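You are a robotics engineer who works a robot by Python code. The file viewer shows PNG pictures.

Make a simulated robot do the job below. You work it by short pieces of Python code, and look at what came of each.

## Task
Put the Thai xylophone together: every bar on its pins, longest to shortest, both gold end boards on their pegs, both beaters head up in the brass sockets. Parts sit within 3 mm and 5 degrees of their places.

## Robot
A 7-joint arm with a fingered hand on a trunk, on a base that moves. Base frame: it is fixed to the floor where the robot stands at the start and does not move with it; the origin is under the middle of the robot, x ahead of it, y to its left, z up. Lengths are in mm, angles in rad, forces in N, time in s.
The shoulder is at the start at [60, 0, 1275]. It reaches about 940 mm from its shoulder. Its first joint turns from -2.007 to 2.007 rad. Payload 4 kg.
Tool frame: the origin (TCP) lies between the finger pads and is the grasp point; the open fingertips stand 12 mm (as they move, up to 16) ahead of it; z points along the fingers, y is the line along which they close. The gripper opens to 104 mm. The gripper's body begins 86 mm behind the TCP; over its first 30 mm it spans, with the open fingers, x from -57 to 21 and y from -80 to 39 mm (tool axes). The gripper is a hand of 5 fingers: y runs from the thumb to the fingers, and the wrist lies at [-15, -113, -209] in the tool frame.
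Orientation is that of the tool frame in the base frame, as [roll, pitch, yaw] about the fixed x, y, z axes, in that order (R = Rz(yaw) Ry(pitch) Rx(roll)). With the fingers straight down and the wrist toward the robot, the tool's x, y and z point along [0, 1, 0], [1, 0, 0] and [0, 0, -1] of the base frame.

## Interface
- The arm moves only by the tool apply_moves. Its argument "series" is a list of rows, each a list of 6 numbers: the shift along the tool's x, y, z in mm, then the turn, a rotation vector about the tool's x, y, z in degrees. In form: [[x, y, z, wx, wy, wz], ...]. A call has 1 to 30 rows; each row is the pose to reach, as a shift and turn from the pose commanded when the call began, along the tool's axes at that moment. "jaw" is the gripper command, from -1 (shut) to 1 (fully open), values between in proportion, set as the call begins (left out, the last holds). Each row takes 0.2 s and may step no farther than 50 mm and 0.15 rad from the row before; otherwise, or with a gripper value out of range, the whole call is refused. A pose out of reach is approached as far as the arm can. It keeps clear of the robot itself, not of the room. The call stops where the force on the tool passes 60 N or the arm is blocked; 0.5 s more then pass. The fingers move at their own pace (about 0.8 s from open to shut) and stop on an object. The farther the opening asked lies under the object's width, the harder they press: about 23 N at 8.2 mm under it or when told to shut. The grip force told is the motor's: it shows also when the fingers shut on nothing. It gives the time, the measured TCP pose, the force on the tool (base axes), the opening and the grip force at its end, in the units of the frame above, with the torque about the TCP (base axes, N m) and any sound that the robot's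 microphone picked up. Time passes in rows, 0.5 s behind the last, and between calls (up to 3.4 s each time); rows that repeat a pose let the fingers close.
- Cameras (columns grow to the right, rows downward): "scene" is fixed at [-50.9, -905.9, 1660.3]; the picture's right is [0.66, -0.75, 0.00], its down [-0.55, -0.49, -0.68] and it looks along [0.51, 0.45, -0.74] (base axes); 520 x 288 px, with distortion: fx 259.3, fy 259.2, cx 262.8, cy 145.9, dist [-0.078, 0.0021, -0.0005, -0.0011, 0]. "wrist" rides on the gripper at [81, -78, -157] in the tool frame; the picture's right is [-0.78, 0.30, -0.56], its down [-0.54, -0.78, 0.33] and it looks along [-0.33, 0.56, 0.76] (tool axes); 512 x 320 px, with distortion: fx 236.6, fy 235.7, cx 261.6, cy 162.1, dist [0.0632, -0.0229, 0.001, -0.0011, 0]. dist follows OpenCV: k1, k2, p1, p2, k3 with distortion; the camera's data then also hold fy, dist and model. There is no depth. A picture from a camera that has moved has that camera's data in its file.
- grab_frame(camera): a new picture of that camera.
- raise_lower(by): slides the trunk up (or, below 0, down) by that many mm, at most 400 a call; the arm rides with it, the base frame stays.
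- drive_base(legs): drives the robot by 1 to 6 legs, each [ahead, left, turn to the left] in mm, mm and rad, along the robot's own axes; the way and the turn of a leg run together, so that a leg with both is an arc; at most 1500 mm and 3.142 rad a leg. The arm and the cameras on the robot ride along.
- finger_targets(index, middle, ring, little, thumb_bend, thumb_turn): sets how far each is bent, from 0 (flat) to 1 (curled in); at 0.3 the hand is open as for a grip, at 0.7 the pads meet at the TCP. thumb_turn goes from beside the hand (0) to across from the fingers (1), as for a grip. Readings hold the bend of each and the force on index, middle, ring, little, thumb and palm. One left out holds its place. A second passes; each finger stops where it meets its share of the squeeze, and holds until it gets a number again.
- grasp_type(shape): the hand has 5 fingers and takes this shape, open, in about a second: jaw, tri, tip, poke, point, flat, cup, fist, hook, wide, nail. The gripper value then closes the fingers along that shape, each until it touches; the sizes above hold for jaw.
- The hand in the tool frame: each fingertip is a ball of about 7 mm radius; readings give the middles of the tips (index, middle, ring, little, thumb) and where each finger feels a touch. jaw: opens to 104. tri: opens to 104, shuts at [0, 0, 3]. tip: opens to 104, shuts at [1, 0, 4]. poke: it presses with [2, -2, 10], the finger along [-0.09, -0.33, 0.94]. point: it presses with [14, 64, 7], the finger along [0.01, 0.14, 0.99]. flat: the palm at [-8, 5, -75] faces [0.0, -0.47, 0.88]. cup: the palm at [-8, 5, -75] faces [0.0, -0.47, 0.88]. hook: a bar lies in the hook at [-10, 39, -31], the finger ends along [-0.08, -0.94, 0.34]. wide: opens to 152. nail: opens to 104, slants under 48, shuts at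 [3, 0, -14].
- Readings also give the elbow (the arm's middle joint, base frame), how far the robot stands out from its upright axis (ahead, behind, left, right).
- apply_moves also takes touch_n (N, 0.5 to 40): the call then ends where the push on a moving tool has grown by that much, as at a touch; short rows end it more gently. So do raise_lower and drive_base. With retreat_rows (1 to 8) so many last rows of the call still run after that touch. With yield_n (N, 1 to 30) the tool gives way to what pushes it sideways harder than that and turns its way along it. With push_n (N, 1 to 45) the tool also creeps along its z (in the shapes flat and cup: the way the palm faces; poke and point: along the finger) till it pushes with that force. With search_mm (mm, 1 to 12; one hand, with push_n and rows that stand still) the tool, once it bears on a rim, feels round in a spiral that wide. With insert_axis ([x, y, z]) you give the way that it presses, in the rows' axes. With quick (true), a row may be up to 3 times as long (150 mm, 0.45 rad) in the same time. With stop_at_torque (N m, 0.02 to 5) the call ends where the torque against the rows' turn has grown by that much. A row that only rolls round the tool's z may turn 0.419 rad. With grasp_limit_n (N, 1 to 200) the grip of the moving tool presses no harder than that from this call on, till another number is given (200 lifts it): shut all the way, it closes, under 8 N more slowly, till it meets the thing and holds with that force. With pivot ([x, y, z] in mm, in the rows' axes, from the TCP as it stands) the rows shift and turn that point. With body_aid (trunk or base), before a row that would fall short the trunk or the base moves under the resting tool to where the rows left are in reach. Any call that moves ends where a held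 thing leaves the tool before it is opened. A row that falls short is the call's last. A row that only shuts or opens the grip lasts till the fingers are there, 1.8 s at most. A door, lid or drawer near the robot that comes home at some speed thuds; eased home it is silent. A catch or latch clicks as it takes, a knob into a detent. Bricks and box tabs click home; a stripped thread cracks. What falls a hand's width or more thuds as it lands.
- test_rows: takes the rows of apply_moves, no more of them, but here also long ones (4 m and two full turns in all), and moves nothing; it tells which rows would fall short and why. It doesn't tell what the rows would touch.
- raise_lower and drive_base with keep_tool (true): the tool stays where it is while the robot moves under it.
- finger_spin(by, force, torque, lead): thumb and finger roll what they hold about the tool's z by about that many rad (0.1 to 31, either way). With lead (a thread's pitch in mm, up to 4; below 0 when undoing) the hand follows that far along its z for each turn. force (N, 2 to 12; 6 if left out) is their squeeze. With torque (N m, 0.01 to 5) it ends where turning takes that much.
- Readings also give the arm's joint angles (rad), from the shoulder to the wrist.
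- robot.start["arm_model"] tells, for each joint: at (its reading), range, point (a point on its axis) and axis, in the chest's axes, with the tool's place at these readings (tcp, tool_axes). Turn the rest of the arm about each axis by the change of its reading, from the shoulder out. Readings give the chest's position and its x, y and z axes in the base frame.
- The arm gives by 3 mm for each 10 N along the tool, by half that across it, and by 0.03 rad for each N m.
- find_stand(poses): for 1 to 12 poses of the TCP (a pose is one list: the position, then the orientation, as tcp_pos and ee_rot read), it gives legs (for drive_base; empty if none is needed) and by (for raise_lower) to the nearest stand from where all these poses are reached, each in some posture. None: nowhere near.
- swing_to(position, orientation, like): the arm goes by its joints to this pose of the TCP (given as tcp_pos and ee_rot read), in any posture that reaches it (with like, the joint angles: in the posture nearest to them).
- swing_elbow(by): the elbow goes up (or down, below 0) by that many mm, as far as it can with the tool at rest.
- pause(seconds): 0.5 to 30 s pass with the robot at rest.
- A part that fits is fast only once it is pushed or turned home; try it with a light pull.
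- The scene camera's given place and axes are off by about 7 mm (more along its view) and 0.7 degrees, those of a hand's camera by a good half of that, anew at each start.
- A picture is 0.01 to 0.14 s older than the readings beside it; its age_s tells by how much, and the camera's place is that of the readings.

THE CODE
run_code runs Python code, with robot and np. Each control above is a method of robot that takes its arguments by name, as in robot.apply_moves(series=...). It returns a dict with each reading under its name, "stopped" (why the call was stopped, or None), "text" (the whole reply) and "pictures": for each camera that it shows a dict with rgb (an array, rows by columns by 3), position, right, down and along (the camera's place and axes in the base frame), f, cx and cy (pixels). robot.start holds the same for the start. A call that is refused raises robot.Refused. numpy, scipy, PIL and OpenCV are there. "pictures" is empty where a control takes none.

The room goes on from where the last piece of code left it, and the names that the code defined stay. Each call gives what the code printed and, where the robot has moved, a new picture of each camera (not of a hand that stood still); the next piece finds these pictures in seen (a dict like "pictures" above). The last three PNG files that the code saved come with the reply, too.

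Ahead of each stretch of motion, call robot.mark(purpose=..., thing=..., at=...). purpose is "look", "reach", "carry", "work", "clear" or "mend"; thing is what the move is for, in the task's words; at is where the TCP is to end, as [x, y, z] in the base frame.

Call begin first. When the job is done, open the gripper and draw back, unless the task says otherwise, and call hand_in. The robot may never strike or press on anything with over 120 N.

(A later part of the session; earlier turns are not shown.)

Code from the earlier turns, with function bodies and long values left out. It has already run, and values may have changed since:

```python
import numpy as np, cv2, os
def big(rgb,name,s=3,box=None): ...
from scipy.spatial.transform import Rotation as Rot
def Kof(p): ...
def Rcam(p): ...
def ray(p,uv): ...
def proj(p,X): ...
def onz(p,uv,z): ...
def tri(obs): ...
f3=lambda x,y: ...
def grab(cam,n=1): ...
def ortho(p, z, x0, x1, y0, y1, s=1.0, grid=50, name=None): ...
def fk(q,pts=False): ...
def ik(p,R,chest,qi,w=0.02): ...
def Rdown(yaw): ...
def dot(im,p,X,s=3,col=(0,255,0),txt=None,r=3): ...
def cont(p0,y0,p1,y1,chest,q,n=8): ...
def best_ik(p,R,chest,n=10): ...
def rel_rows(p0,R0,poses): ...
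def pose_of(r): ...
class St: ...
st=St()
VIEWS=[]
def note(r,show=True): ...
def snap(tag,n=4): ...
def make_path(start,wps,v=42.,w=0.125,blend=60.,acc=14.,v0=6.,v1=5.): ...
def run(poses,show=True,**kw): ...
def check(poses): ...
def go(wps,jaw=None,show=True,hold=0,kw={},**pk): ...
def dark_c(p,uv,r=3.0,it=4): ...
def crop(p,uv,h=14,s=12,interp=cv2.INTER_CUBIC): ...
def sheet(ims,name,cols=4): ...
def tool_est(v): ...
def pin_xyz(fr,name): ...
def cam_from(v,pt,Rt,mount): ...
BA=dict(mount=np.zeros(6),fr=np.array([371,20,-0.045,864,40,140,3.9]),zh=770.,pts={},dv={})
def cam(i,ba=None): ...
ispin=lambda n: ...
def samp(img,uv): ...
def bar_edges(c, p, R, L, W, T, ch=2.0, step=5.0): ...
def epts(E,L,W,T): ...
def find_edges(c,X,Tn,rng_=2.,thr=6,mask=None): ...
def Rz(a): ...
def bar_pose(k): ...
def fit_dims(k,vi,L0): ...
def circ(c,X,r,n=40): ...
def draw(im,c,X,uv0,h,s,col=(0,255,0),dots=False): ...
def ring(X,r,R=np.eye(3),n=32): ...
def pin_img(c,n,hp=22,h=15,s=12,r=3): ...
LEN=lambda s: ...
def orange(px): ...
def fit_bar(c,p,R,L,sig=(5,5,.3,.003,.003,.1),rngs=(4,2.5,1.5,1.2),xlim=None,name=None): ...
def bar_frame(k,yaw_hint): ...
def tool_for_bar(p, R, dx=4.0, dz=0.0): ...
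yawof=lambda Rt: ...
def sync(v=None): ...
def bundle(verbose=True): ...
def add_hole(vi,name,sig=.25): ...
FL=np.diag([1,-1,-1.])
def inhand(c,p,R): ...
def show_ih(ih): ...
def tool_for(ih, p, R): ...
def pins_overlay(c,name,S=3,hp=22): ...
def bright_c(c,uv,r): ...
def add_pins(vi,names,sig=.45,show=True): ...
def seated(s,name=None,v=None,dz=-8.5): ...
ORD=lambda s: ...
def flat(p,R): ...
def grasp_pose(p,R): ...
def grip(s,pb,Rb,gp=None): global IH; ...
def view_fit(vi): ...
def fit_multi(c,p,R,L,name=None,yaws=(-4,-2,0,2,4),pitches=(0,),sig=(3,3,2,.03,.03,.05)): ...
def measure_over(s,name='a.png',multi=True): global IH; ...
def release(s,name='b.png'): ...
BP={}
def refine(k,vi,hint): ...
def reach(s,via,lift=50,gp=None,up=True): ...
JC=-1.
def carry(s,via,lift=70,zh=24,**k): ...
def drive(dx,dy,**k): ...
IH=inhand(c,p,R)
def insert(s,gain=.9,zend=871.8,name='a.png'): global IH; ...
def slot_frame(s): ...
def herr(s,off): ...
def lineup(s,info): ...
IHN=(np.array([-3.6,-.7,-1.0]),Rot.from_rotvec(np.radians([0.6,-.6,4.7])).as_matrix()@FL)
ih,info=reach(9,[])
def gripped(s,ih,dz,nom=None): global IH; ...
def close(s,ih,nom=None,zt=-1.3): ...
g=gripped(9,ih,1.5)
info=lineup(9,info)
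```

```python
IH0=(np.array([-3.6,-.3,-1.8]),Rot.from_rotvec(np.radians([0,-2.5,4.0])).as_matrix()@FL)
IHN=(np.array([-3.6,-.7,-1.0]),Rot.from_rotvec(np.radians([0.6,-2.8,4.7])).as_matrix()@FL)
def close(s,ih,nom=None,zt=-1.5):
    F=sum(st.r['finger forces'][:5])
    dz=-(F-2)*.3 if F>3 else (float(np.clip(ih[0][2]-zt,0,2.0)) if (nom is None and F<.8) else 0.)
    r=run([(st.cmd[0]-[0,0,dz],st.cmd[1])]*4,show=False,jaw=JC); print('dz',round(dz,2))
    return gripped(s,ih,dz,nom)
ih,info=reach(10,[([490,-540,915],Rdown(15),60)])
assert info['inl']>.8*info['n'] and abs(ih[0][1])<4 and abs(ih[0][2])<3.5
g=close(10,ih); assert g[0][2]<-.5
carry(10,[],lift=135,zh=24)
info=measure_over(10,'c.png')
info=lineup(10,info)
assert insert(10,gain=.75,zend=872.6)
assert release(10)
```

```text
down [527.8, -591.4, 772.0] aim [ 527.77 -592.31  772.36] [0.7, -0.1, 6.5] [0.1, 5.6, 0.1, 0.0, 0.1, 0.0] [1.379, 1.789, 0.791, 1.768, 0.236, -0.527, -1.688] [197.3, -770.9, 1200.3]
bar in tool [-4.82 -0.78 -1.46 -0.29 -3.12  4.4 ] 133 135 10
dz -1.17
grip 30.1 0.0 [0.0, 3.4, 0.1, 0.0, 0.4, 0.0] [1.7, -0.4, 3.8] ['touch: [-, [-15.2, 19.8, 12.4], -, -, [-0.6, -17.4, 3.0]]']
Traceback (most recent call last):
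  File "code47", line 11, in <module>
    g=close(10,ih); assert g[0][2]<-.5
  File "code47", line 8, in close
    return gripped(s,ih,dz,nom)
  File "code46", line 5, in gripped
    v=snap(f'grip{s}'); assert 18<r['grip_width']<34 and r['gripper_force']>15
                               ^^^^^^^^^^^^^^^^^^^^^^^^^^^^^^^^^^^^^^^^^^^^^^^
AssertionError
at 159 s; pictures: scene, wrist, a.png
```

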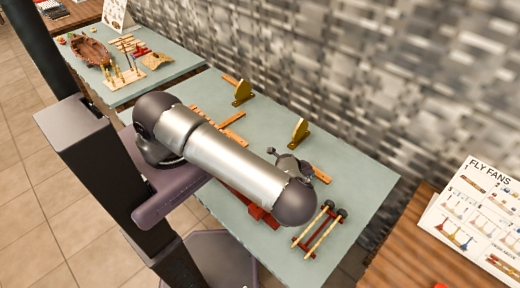

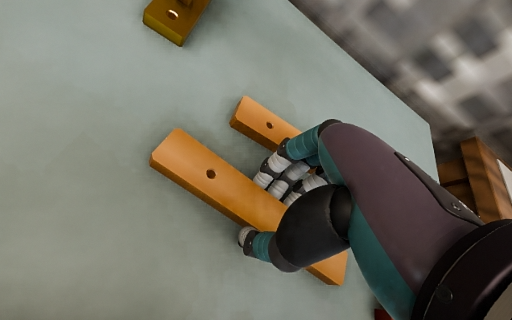

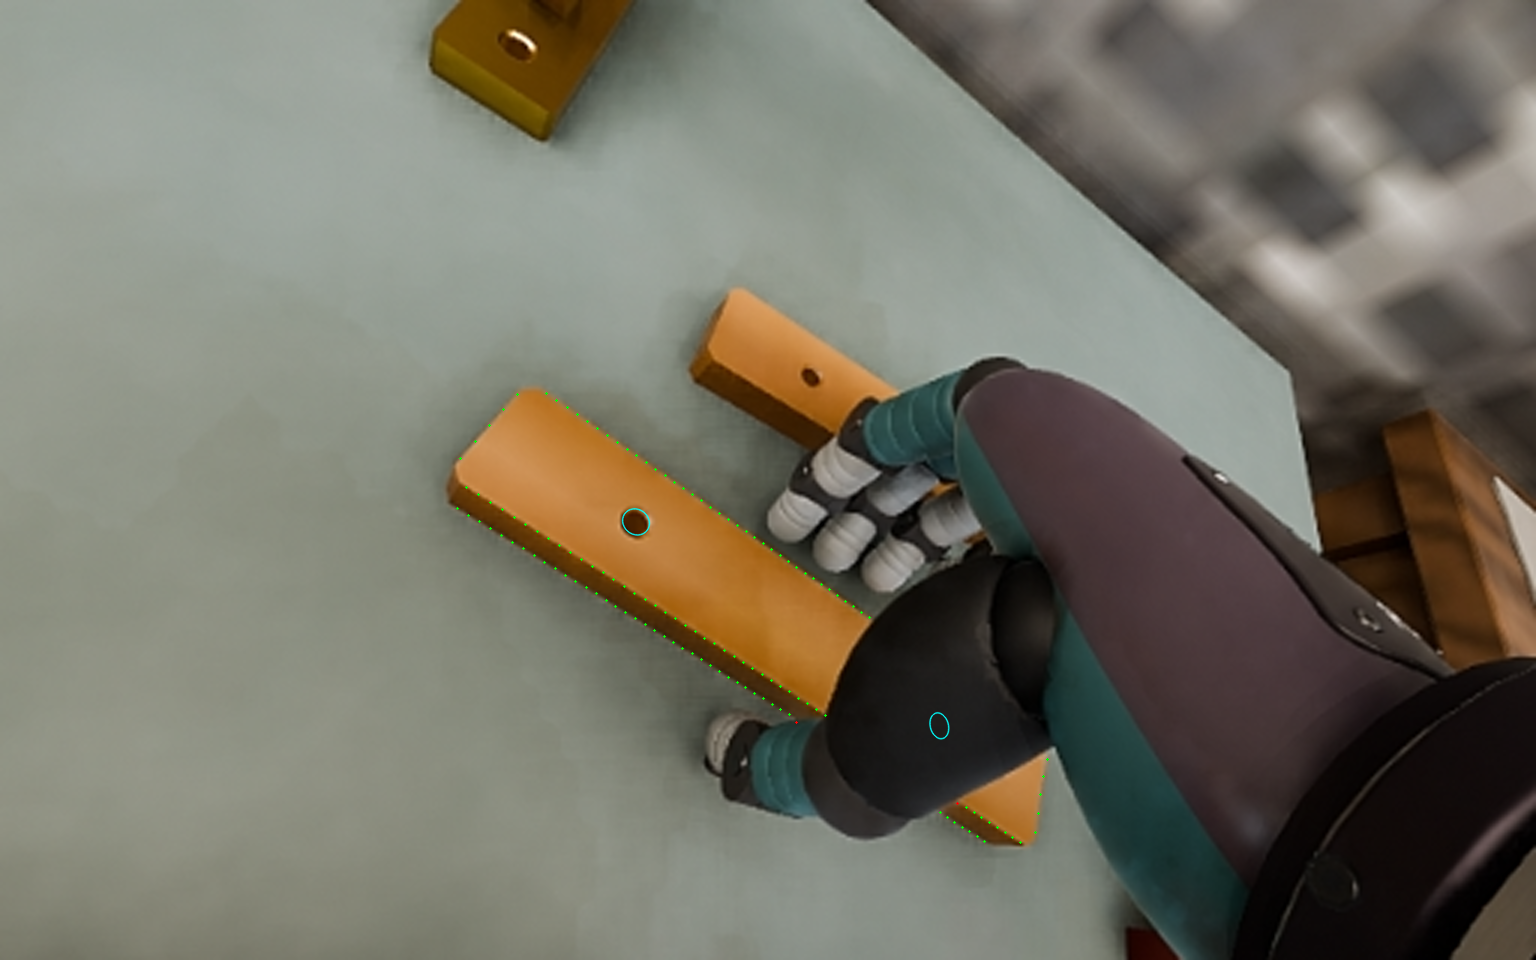

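```python
r=run([(st.cmd[0]+[0,0,.5],st.cmd[1])]*2,show=False)
g=gripped(10,ih,-1.6); print(st.r['fingertips'])
```

```text
grip 23.9 23.0 [12.2, 6.9, 3.1, 0.0, 22.2, 0.0] [0.2, -0.7, 0.3] ['touch: [[6.9, 16.8, 3.8], [-9.5, 13.6, 3.3], [-26.4, 11.6, -0.6], -, [1.0, -16.3, 3.4]]']
gripped [-3.48 -0.81 -1.41  0.48 -3.27  8.82] 125 127
[[6.3, 20.9, 4.1], [-10.6, 18.0, 4.9], [-27.8, 15.4, 0.2], [-41.0, 15.1, -12.3], [1.6, -21.0, 2.2]]
at 161 s; pictures: scene, wrist, a.png
```

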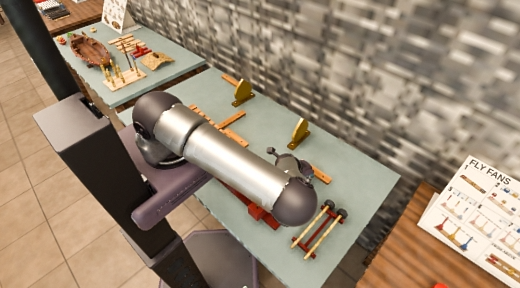

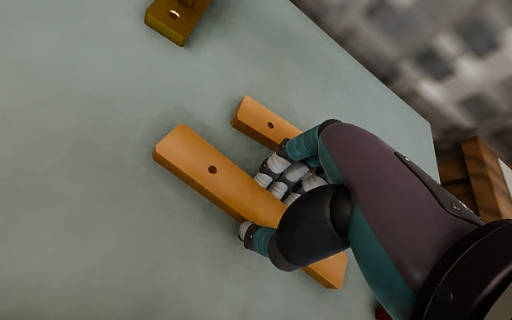

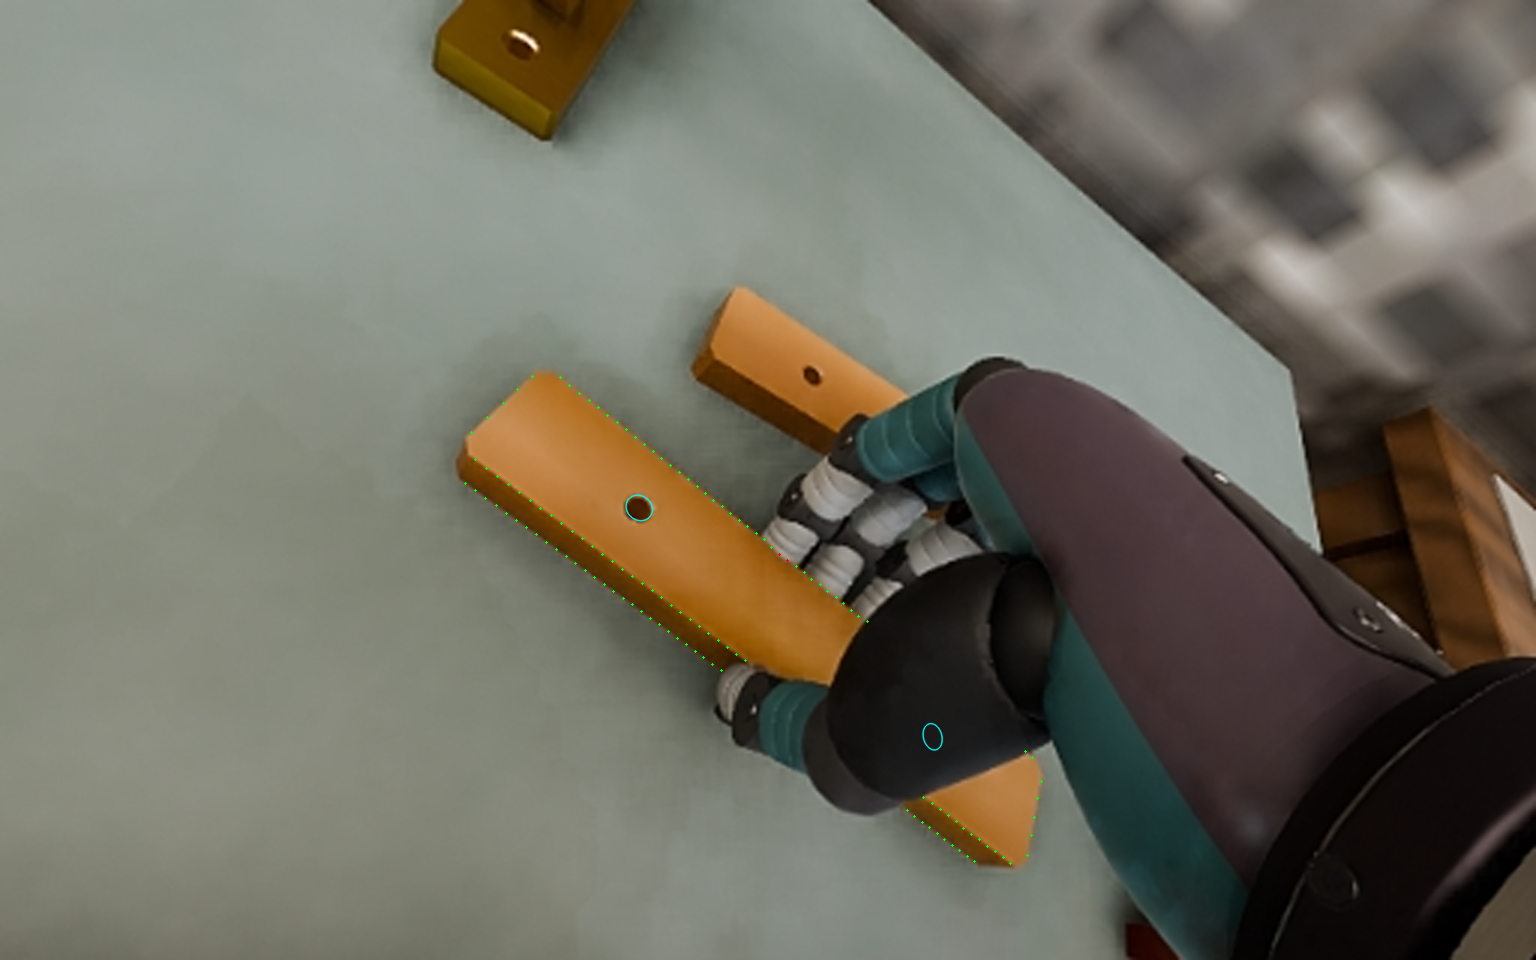

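```python
IH=(IH[0],Rot.from_rotvec(np.radians([0.6,-3.3,7.6])).as_matrix()@FL)
carry(10,[],lift=135,zh=24)
info=measure_over(10,'c.png')
info=lineup(10,info)
assert insert(10,gain=.75,zend=872.8)
assert release(10)
```

```text
t 166.5 tcp [ 350.4 -335.1  893.4] rot [3.125, -0.057, -3.051] F [-1.0, -0.2, -0.3] T [0.02, 0.01, 0.02] w 23.1 gf 22.9 stop None
   q [0.691, 1.253, 0.565, 2.21, 0.162, 0.122, -2.192] elbow [388.1, -644.9, 1389.3] ff [10.9, 7.2, 3.5, 0.0, 21.5, 0.0] chest [72.6, -433.8, 1280.1]
    ['touch: [[5.6, 16.0, 4.3], [-10.1, 13.7, 3.5], [-26.9, 12.0, 0.3], -, [-1.9, -17.4, 2.7]]', "joints allow a turn about the tool's z of: [1.047, -3.665]"]
view corr [-0.13  0.03 -0.29 -0.12 -0.12  0.  ] res [-0.48  0.46  0.21 -0.04 -0.14 -0.18  0.19 -0.01]
in hand [-4.34 -0.98 -1.27  0.24 -3.49  6.73] 115 119 10 0.42
bar off [ 1.24 -0.32 25.23  0.58 -0.12  0.77]
view corr [ 0.17 -0.49 -0.23 -0.14 -0.09  0.01] res [-0.45  0.38  0.32 -0.18 -0.12 -0.01  0.09  0.11]
in hand [-4.33 -0.95 -1.27  0.27 -3.5   6.71] 112 118 10 0.41
bar off [-0.31 -0.81 18.75 -0.15  0.01  0.1 ]
hole error 0.99
insert [349.4, -334.7, 873.2] F [-0.2, 1.3, -1.4] T [0.05, -0.01, 0.0] [10.9, 7.1, 3.6, 0.0, 21.6, 0.0] None
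view corr [ 0.26  0.43 -0.51 -0.18 -0.18  0.12] res [-0.36  0.22  0.11  0.11 -0.32  0.08  0.2  -0.23  0.23 -0.05]
in hand [-4.32 -0.93 -1.21  0.28 -3.56  6.74] 109 114
bar off [ 0.37 -0.    4.41 -0.17 -0.    0.04]
release [-0.4, -0.2, -0.8] [0.0, 0.1, 0.1, 0.1, 0.0, 0.0] []
slot 10 off [-0.12 -0.46 -9.53] [ 0.3  -0.04 -0.16] 120 131
at 170 s; pictures: scene, wrist, c.png, a.png, b.png
```

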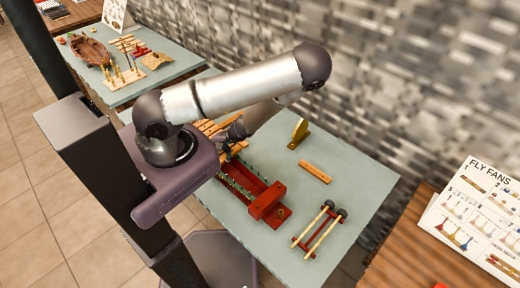

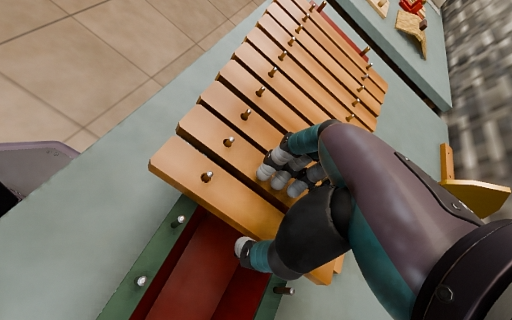

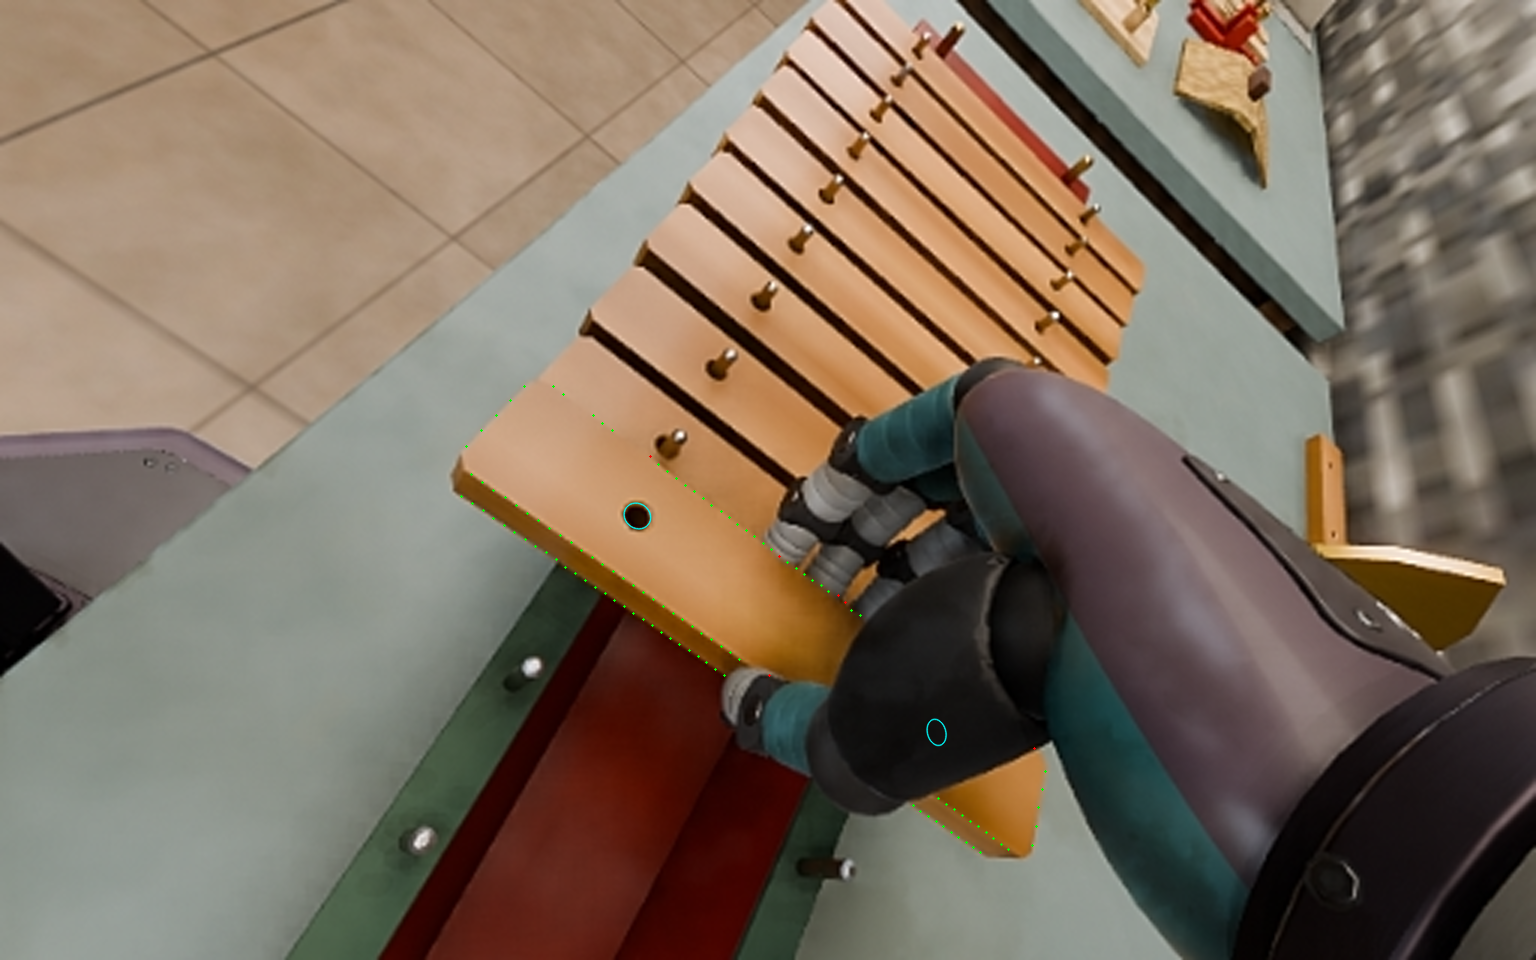

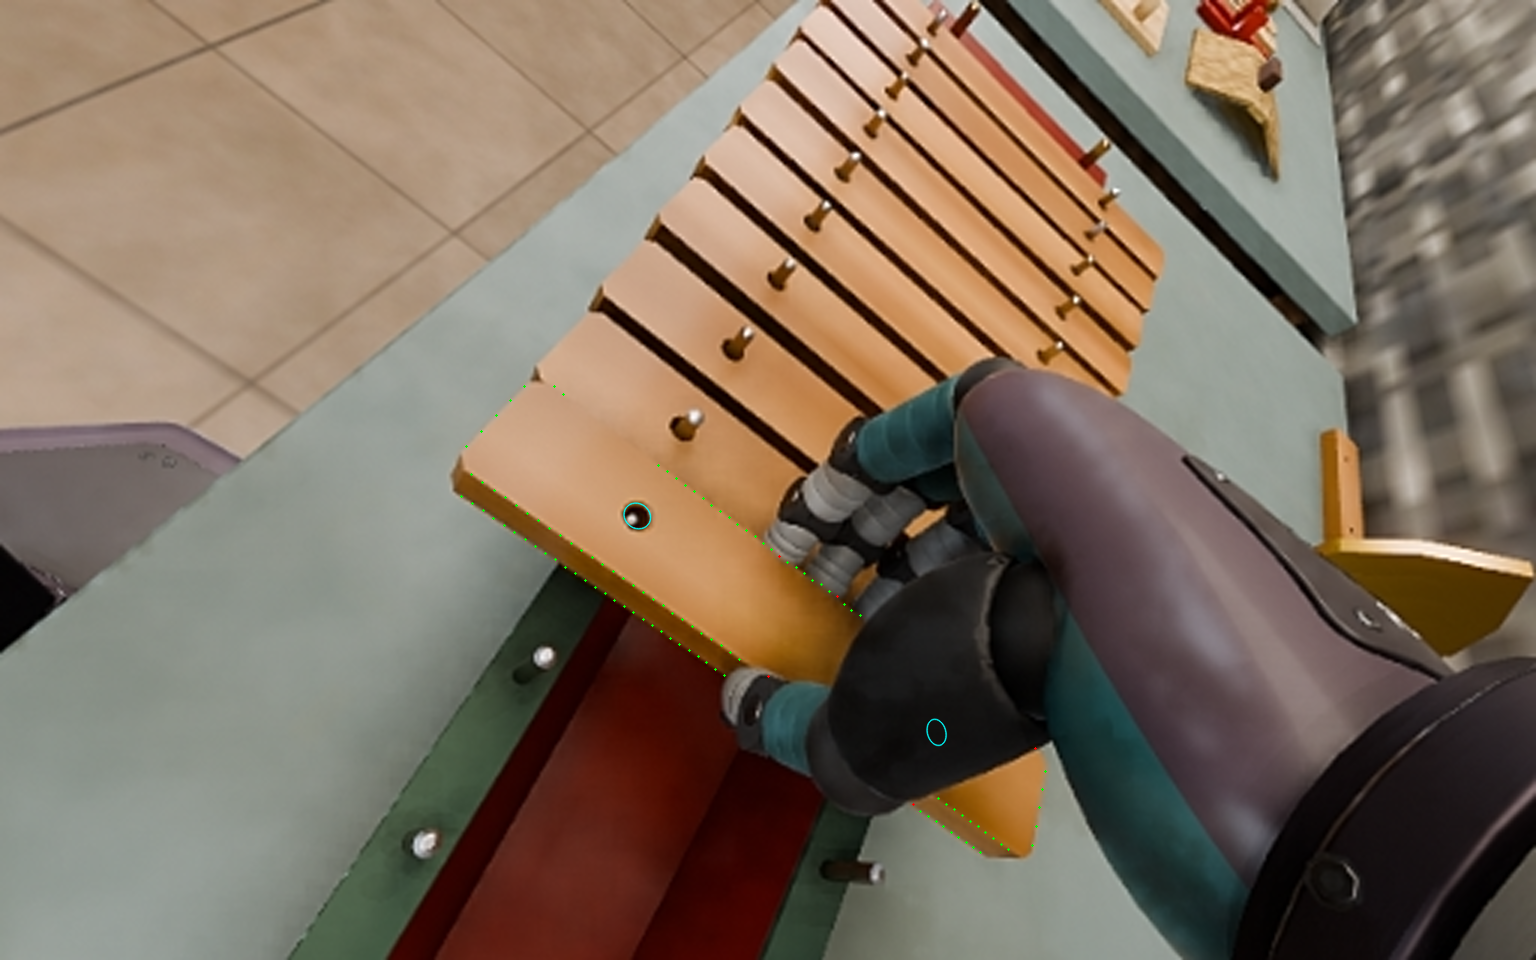

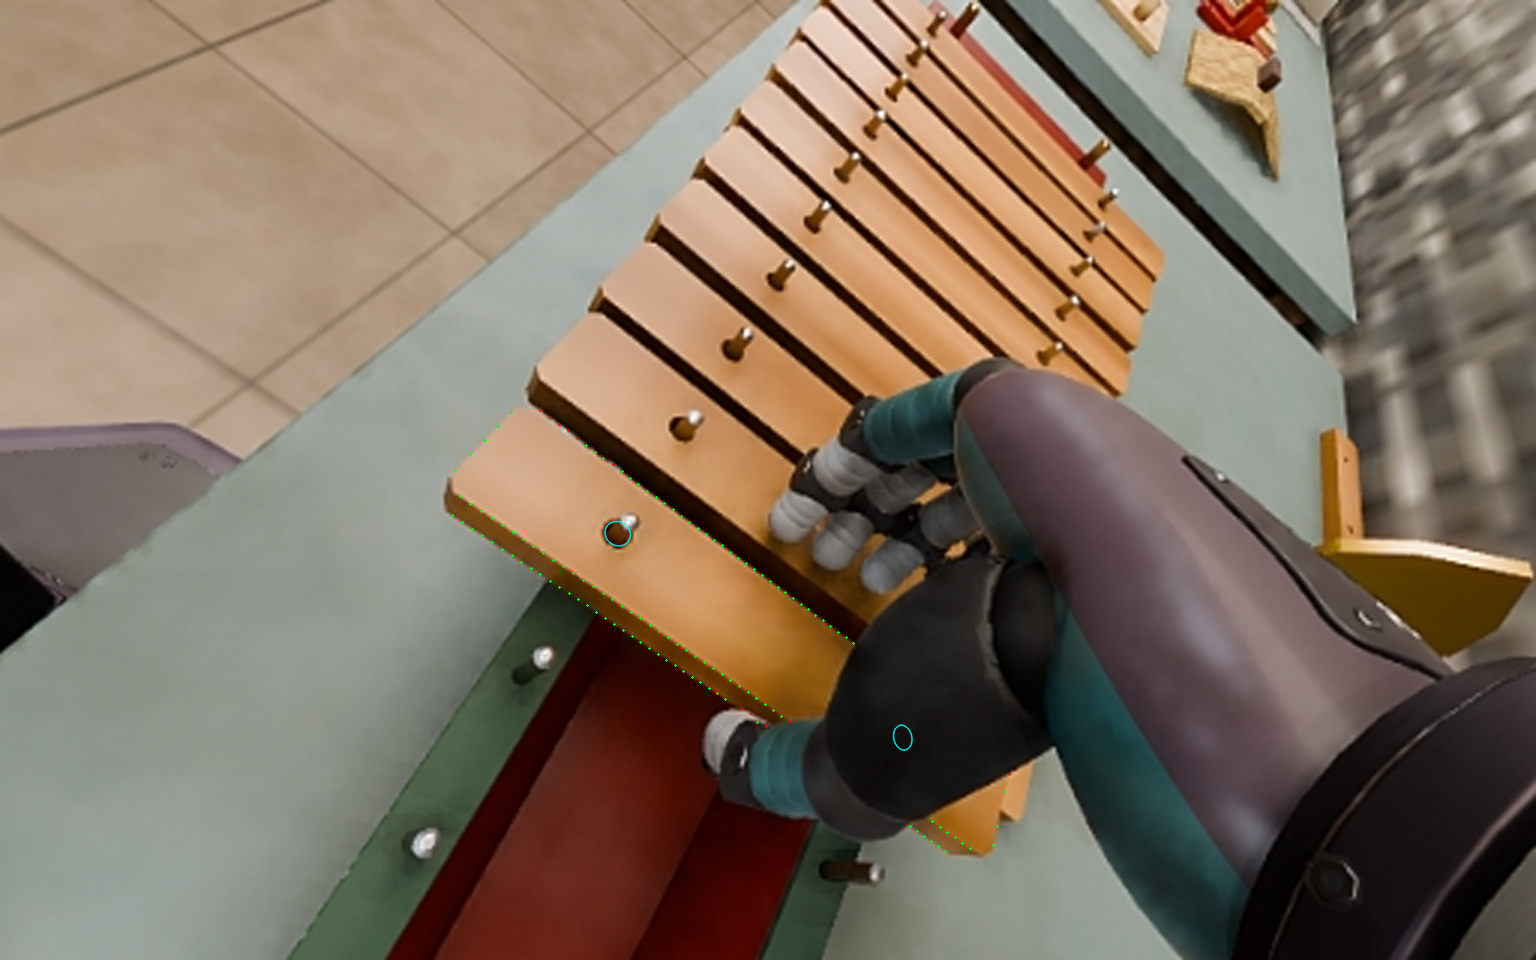

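```python
yawF=BA['fr'][2]; eX=np.array([np.cos(yawF),np.sin(yawF),0]); eY=np.array([-np.sin(yawF),np.cos(yawF),0])
tags={v['tag']:v['id'] for v in VIEWS}
HM=np.zeros((320,512),np.uint8); cv2.fillPoly(HM,[np.array([[240,165],[330,110],[405,145],[512,215],[512,320],[225,320]])],1)
def wallimg(c,d,ys=np.arange(-100,400,2.),zs=np.arange(775,900,2.)):
    Y,Z=np.meshgrid(ys,zs); P=np.array([d,148,0])+(Y.ravel()[:,None]-148)*eY+Z.ravel()[:,None]*np.array([0,0,1.])
    uv=proj(c,P); cc=(P-c['position'])@Rcam(c); ok=(cc[:,2]>10)&((cc[:,0]**2+cc[:,1]**2)/cc[:,2]**2<2)&(uv[:,0]>1)&(uv[:,0]<510)&(uv[:,1]>1)&(uv[:,1]<318)
    ok&=HM[np.clip(uv[:,1].astype(int),0,319),np.clip(uv[:,0].astype(int),0,511)]==0
    px=samp(c['rgb'],uv); ok&=(px[:,0]-px[:,2]<40)
    return px.mean(1).reshape(Y.shape),ok.reshape(Y.shape)
for a,b in[('s2','hov2'),('s3','hov2'),('s3','dropped'),('dropped','hov2'),('s2','dropped'),('at3','hov2'),('s2','at6')]:
    sc=[]; ds=np.arange(870,1060,5.)
    for d in ds:
        A,ma=wallimg(cam(tags[a]),d); B,mb=wallimg(cam(tags[b]),d); m=ma&mb
        sc.append(np.corrcoef(A[m],B[m])[0,1] if m.sum()>300 else -1)
    print(a,b,ds[np.argmax(sc)],round(max(sc),2))
c=cam(tags['hov2']); print('table far edge',onz(c,np.array([f3(192,0),f3(400,132),f3(600,272),f3(780,407)]),760))
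```

```text
s2 hov2 915.0 0.95
s3 hov2 920.0 0.97
s3 dropped 910.0 0.99
dropped hov2 920.0 0.95
s2 dropped 885.0 0.9
at3 hov2 915.0 0.92
s2 at6 915.0 0.68
table far edge [[899.9  361.84 760.  ]
 [900.61 306.21 760.  ]
 [896.49 236.35 760.  ]
 [887.64 154.93 760.  ]]
at 170 s; pictures: none, as the robot has not moved
```

```python
c0=cam_from(VIEWS[0],np.zeros(3),np.eye(3),BA['mount'])
def onx(c,uv,x):
    d=ray(c,uv); t=(x-c['position'][0])/d[:,0]; return c['position']+d*t[:,None]
print('opening 50',onx(c0,np.array([f3(*a) for a in[(768,515),(800,455),(815,443),(845,420),(868,397),(910,385),(960,370),(1000,357)]]),7))
print('opening 104',onx(c0,np.array([f3(*a) for a in[(797,455),(815,422),(835,413),(870,395),(910,388),(960,370),(1000,357)]]),7))
IH0=(np.array([-3.6,-.3,-0.9]),Rot.from_rotvec(np.radians([0,-2.3,5.0])).as_matrix()@FL)
IHN=(np.array([-3.6,-.9,-1.0]),Rot.from_rotvec(np.radians([0.4,-2.8,6.0])).as_matrix()@FL)
def close(s,ih,nom=None,zt=-1.0):
    F=sum(st.r['finger forces'][:5])
    dz=-(F*.25+.2) if F>1.2 else (float(np.clip(ih[0][2]-zt,0,2.0)) if (nom is None and F<.8) else 0.)
    r=run([(st.cmd[0]-[0,0,dz],st.cmd[1])]*4,show=False,jaw=JC); print('dz',round(dz,2))
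    if r['gripper_force']<15:
        up=.5 if r['wrist_force'][2]>2 else 0; dz-=up
        r=run([(st.cmd[0]+[0,0,up],st.cmd[1])]*2,show=False); print('waited',up)
    return gripped(s,ih,dz,nom)
p,R,info=fit_bar(cam(tags['over2']),*BP[15],LEN(11),sig=(5,5,.2,.002,.002,.1),rngs=(2,1.5,1.2,1.)); print(p,info,BP[15][0])
pg,Rg=grasp_pose(*BP[15])
ih,info=reach(11,[(pg+[5,-60,150],Rg,60)])
```

```text
opening 50 [[  7.    37.86  18.3 ]
 [  7.    59.96  11.51]
 [  7.    61.27   3.71]
 [  7.    63.16 -11.08]
 [  7.    67.38 -20.49]
 [  7.    59.43 -41.02]
 [  7.    52.05 -60.77]
 [  7.    47.51 -73.81]]
opening 104 [[  7.    61.09  13.83]
 [  7.    73.83   9.59]
 [  7.    70.96  -2.72]
 [  7.    67.74 -21.29]
 [  7.    58.01 -41.44]
 [  7.    52.05 -60.77]
 [  7.    47.51 -73.81]]
[331.42 209.84 772.57] {'n': 175, 'inl': 169, 'med': 0.008, 'dx': array([ 0.62,  0.28, -1.43,  0.01, -0.01, -0.02]), 'ends': 10} [332.04 210.11 774.  ]
down [332.8, 212.7, 772.9] aim [328.39 210.18 773.25] [-0.1, 0.0, 0.8] [0.1, 0.6, 0.0, 0.1, 0.0, 0.0] [-1.086, 1.669, 0.173, 0.757, 0.862, 0.278, -1.382] [290.3, -125.5, 1242.8]
bar in tool [ 0.53 -3.06 -0.92 -0.06 -2.62  5.16] 120 122 9
at 174 s; pictures: scene, wrist, a.png
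```

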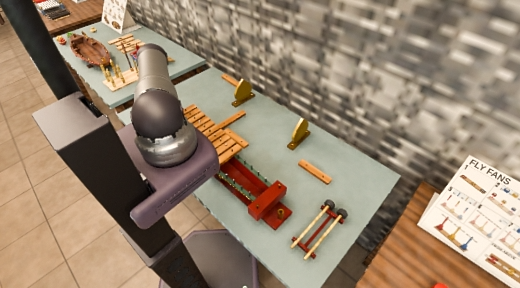

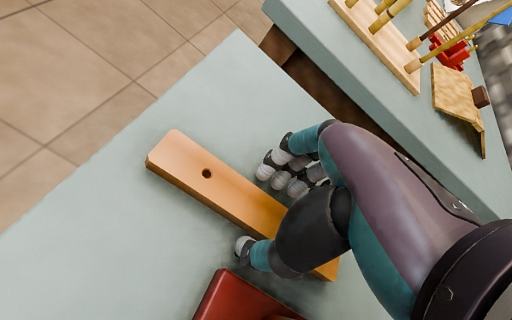

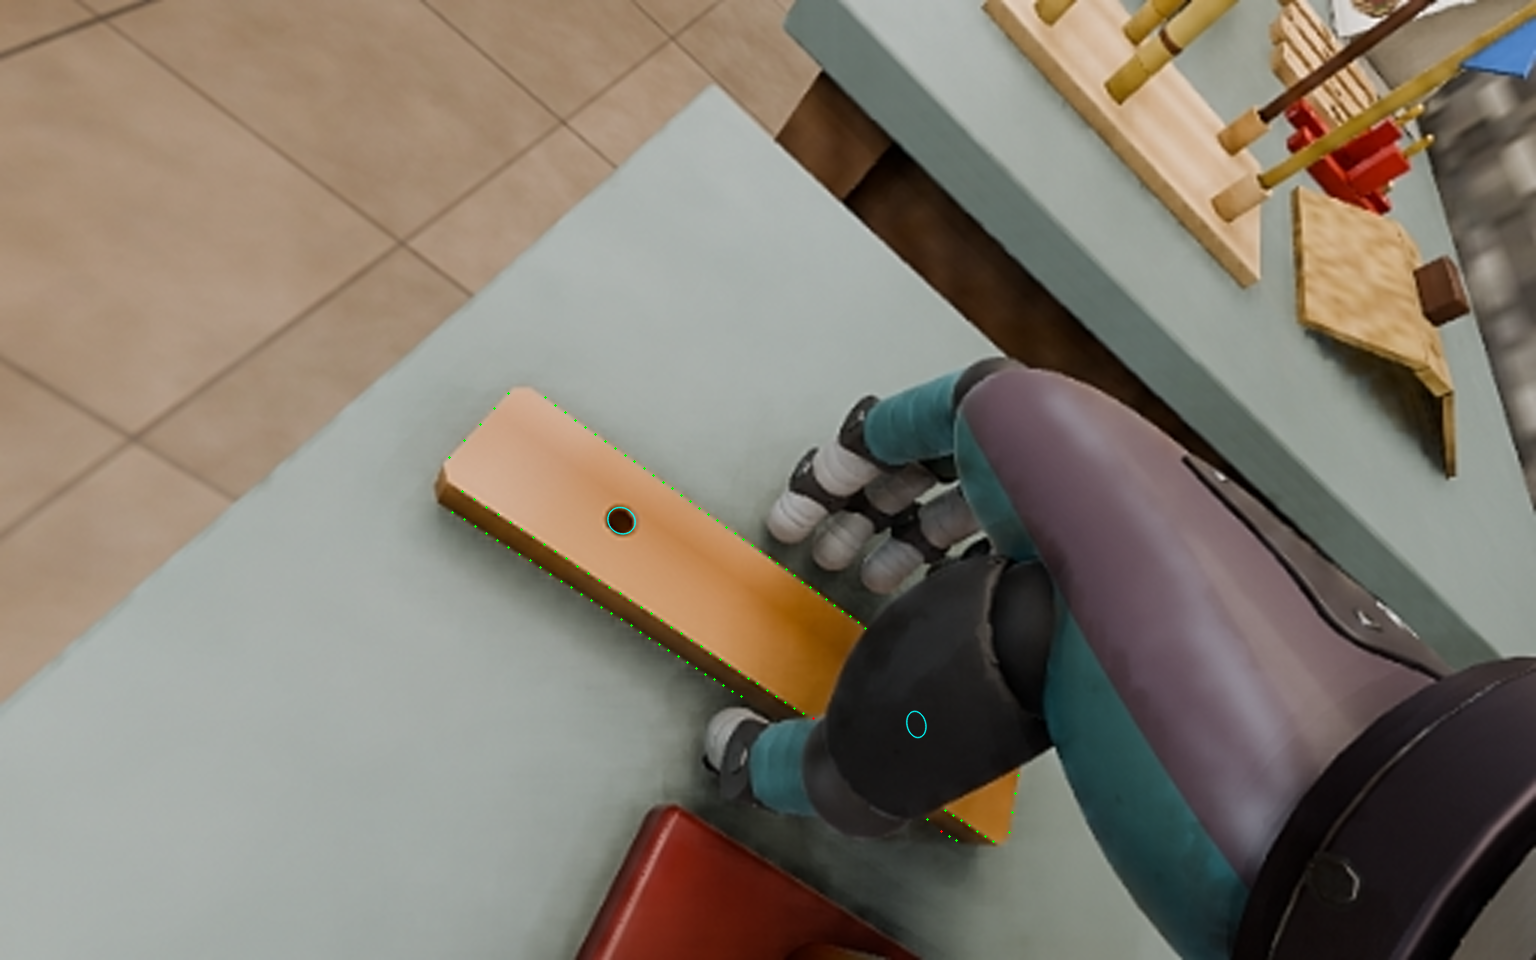

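```python
def close(s,ih,nom=None,zt=-1.0):
    F=sum(st.r['finger forces'][:5])
    dz=-(F*.25+.2) if F>1.2 else (float(np.clip(ih[0][2]-zt,0,2.0)) if (nom is None and F<.5) else 0.)
    e=ih[0]-IH0[0]; e[2]=0; e=e*.8 if np.linalg.norm(e)>2.5 else e*0
    r=run([(st.cmd[0]-[0,0,dz]+st.cmd[1]@e,st.cmd[1])]*4,show=False,jaw=JC); print('dz',round(dz,2),e)
    if r['gripper_force']<15:
        up=.5 if r['wrist_force'][2]>2 else 0; dz-=up
        r=run([(st.cmd[0]+[0,0,up],st.cmd[1])]*2,show=False); print('waited',up)
    g=gripped(s,(ih[0]-e,ih[1]),dz,nom)
    global IH
    a=show_ih(g); IH=(IH[0],Rot.from_rotvec(np.radians([a[3],a[4]-.2,a[5]-1.0])).as_matrix()@FL)
    return g
g=close(11,ih); assert g[0][2]<-.3
carry(11,[([345,90,925],Rdown(92),50)],lift=140,zh=24)
info=measure_over(11,'c.png')
info=lineup(11,info)
assert insert(11,gain=.75,zend=872.8)
assert release(11)
```

```text
dz 0.0 [ 3.31 -2.21  0.  ]
grip 23.3 22.9 [12.7, 5.5, 3.0, 0.0, 20.9, 0.1] [-0.2, 0.9, -0.4] ['touch: [[6.5, 16.1, 4.6], [-10.7, 13.5, 3.5], [-27.0, 11.5, -0.2], -, [1.2, -16.9, 2.2]]']
gripped [-2.61 -1.28 -0.17  0.08 -2.67  7.32] 105 111
Traceback (most recent call last):
  File "code52", line 14, in <module>
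    g=close(11,ih); assert g[0][2]<-.3
                           ^^^^^^^^^^^
AssertionError
at 177 s; pictures: scene, wrist, a.png
```

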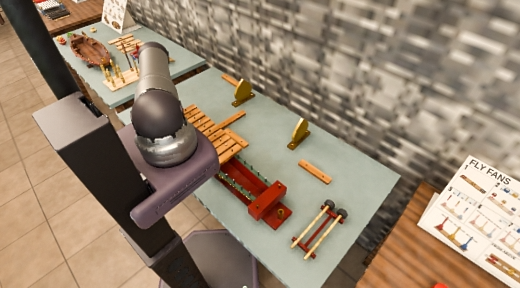

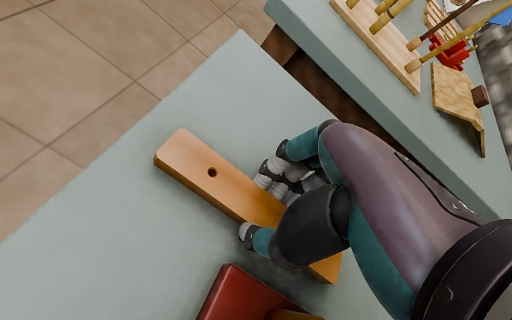

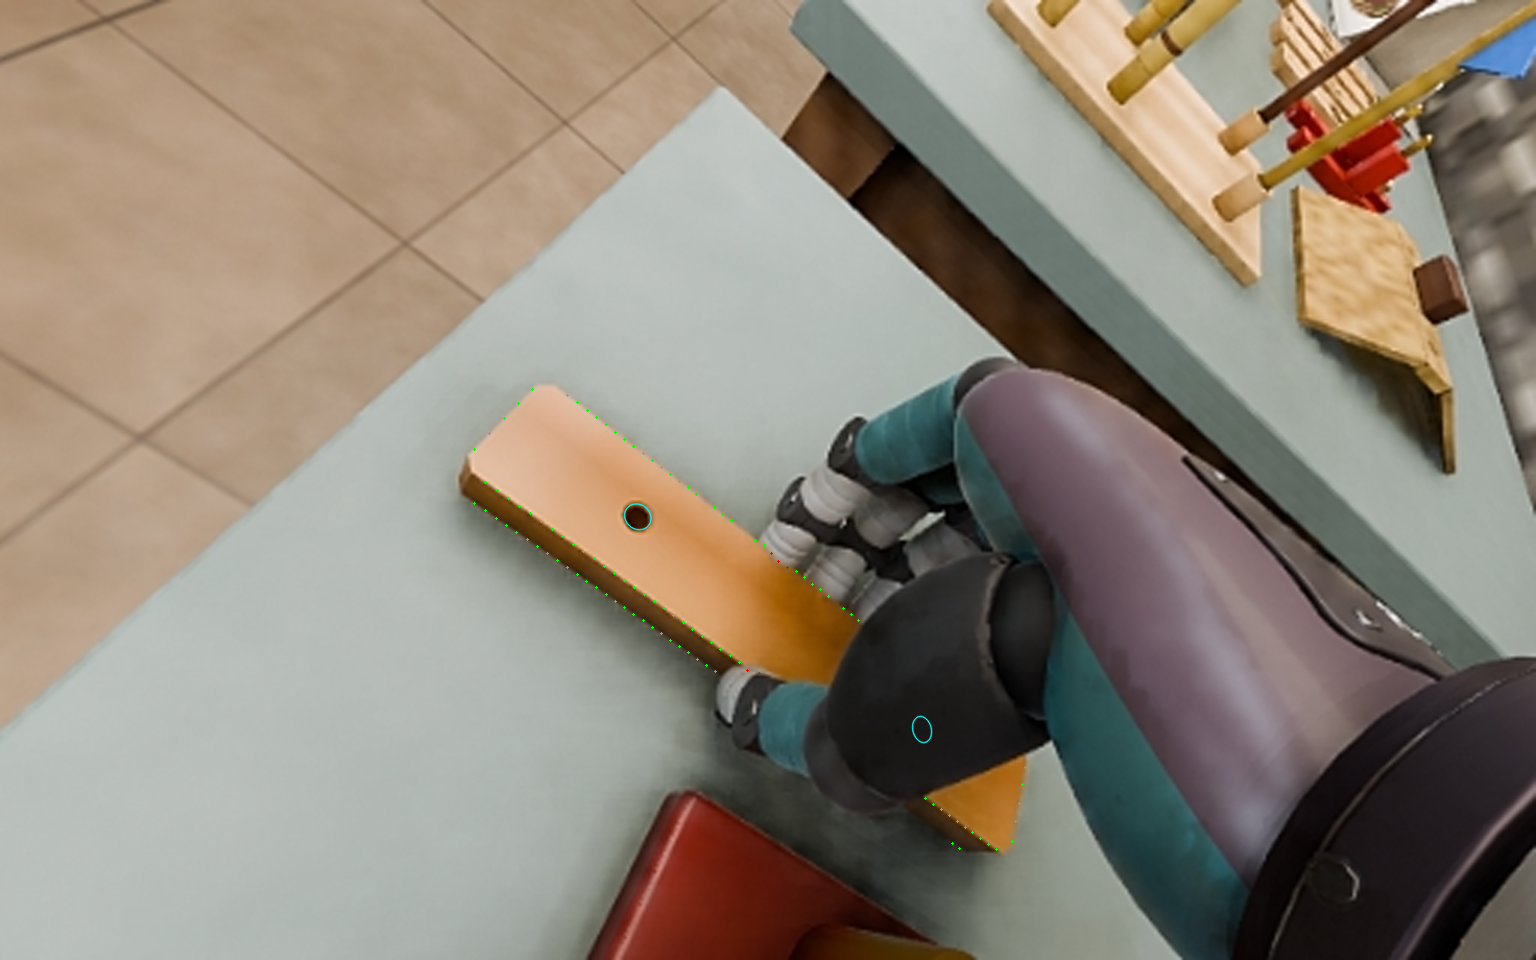

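```python
carry(11,[([345,90,925],Rdown(92),50)],lift=140,zh=24)
info=measure_over(11,'c.png')
info=lineup(11,info)
assert insert(11,gain=.75,zend=872.8)
assert release(11)
```

```text
t 182.8 tcp [ 345.5 -374.7  892.9] rot [3.135, -0.053, -3.072] F [0.9, 0.4, -1.1] T [-0.01, 0.0, 0.02] w 22.7 gf 22.6 stop None
   q [0.822, 1.232, 0.548, 2.225, -0.026, 0.169, -2.101] elbow [355.5, -674.3, 1393.7] ff [11.7, 5.7, 4.1, 0.0, 21.6, 0.0] chest [71.4, -432.6, 1279.5]
    ['touch: [[6.7, 16.4, 3.2], [-9.9, 14.2, 3.3], [-27.0, 12.2, 0.1], -, [-0.9, -16.4, 3.0]]', "joints allow a turn about the tool's z of: [0.873, -3.665]"]
view corr [-0.5   1.34 -0.18 -0.02 -0.04  0.35] res [-0.29  0.09  0.01  0.01  0.02  0.06  0.13 -0.64]
in hand [-3.34 -1.25  0.41  0.19 -2.88  5.93] 102 108 10 0.4
bar off [-3.19  0.42 23.48  0.03  0.16  0.43]
view corr [ 0.27  0.57 -0.13 -0.08 -0.15 -0.07] res [-0.08  0.52 -0.24 -0.09  0.12 -0.24  0.29  0.04]
in hand [-3.28 -1.15  0.63  0.23 -3.06  6.  ] 104 109 10 0.34
bar off [-0.82  0.25 18.22 -0.12 -0.52 -0.13]
hole error 0.77
insert [349.5, -375.0, 872.8] F [0.8, 1.0, -0.3] T [0.02, -0.03, 0.01] [11.8, 5.9, 4.1, 0.0, 21.5, 0.1] None
view corr [-0.4   0.45 -0.63 -0.17 -0.2   0.16] res [-0.06  0.32 -0.15  0.14 -0.22  0.03 -0.   -0.12  0.35 -0.38]
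in hand [-3.35 -1.18  0.53  0.18 -2.83  5.98] 108 114
bar off [ 0.94 -0.18  3.54  0.07  0.35 -0.07]
release [0.1, -0.4, 0.1] [0.0, 0.0, 0.0, 0.1, 0.1, 0.0] []
slot 11 off [ 0.4   0.68 -9.78] [ 0.33 -0.22 -0.03] 118 121
at 187 s; pictures: scene, wrist, c.png, a.png, b.png
```

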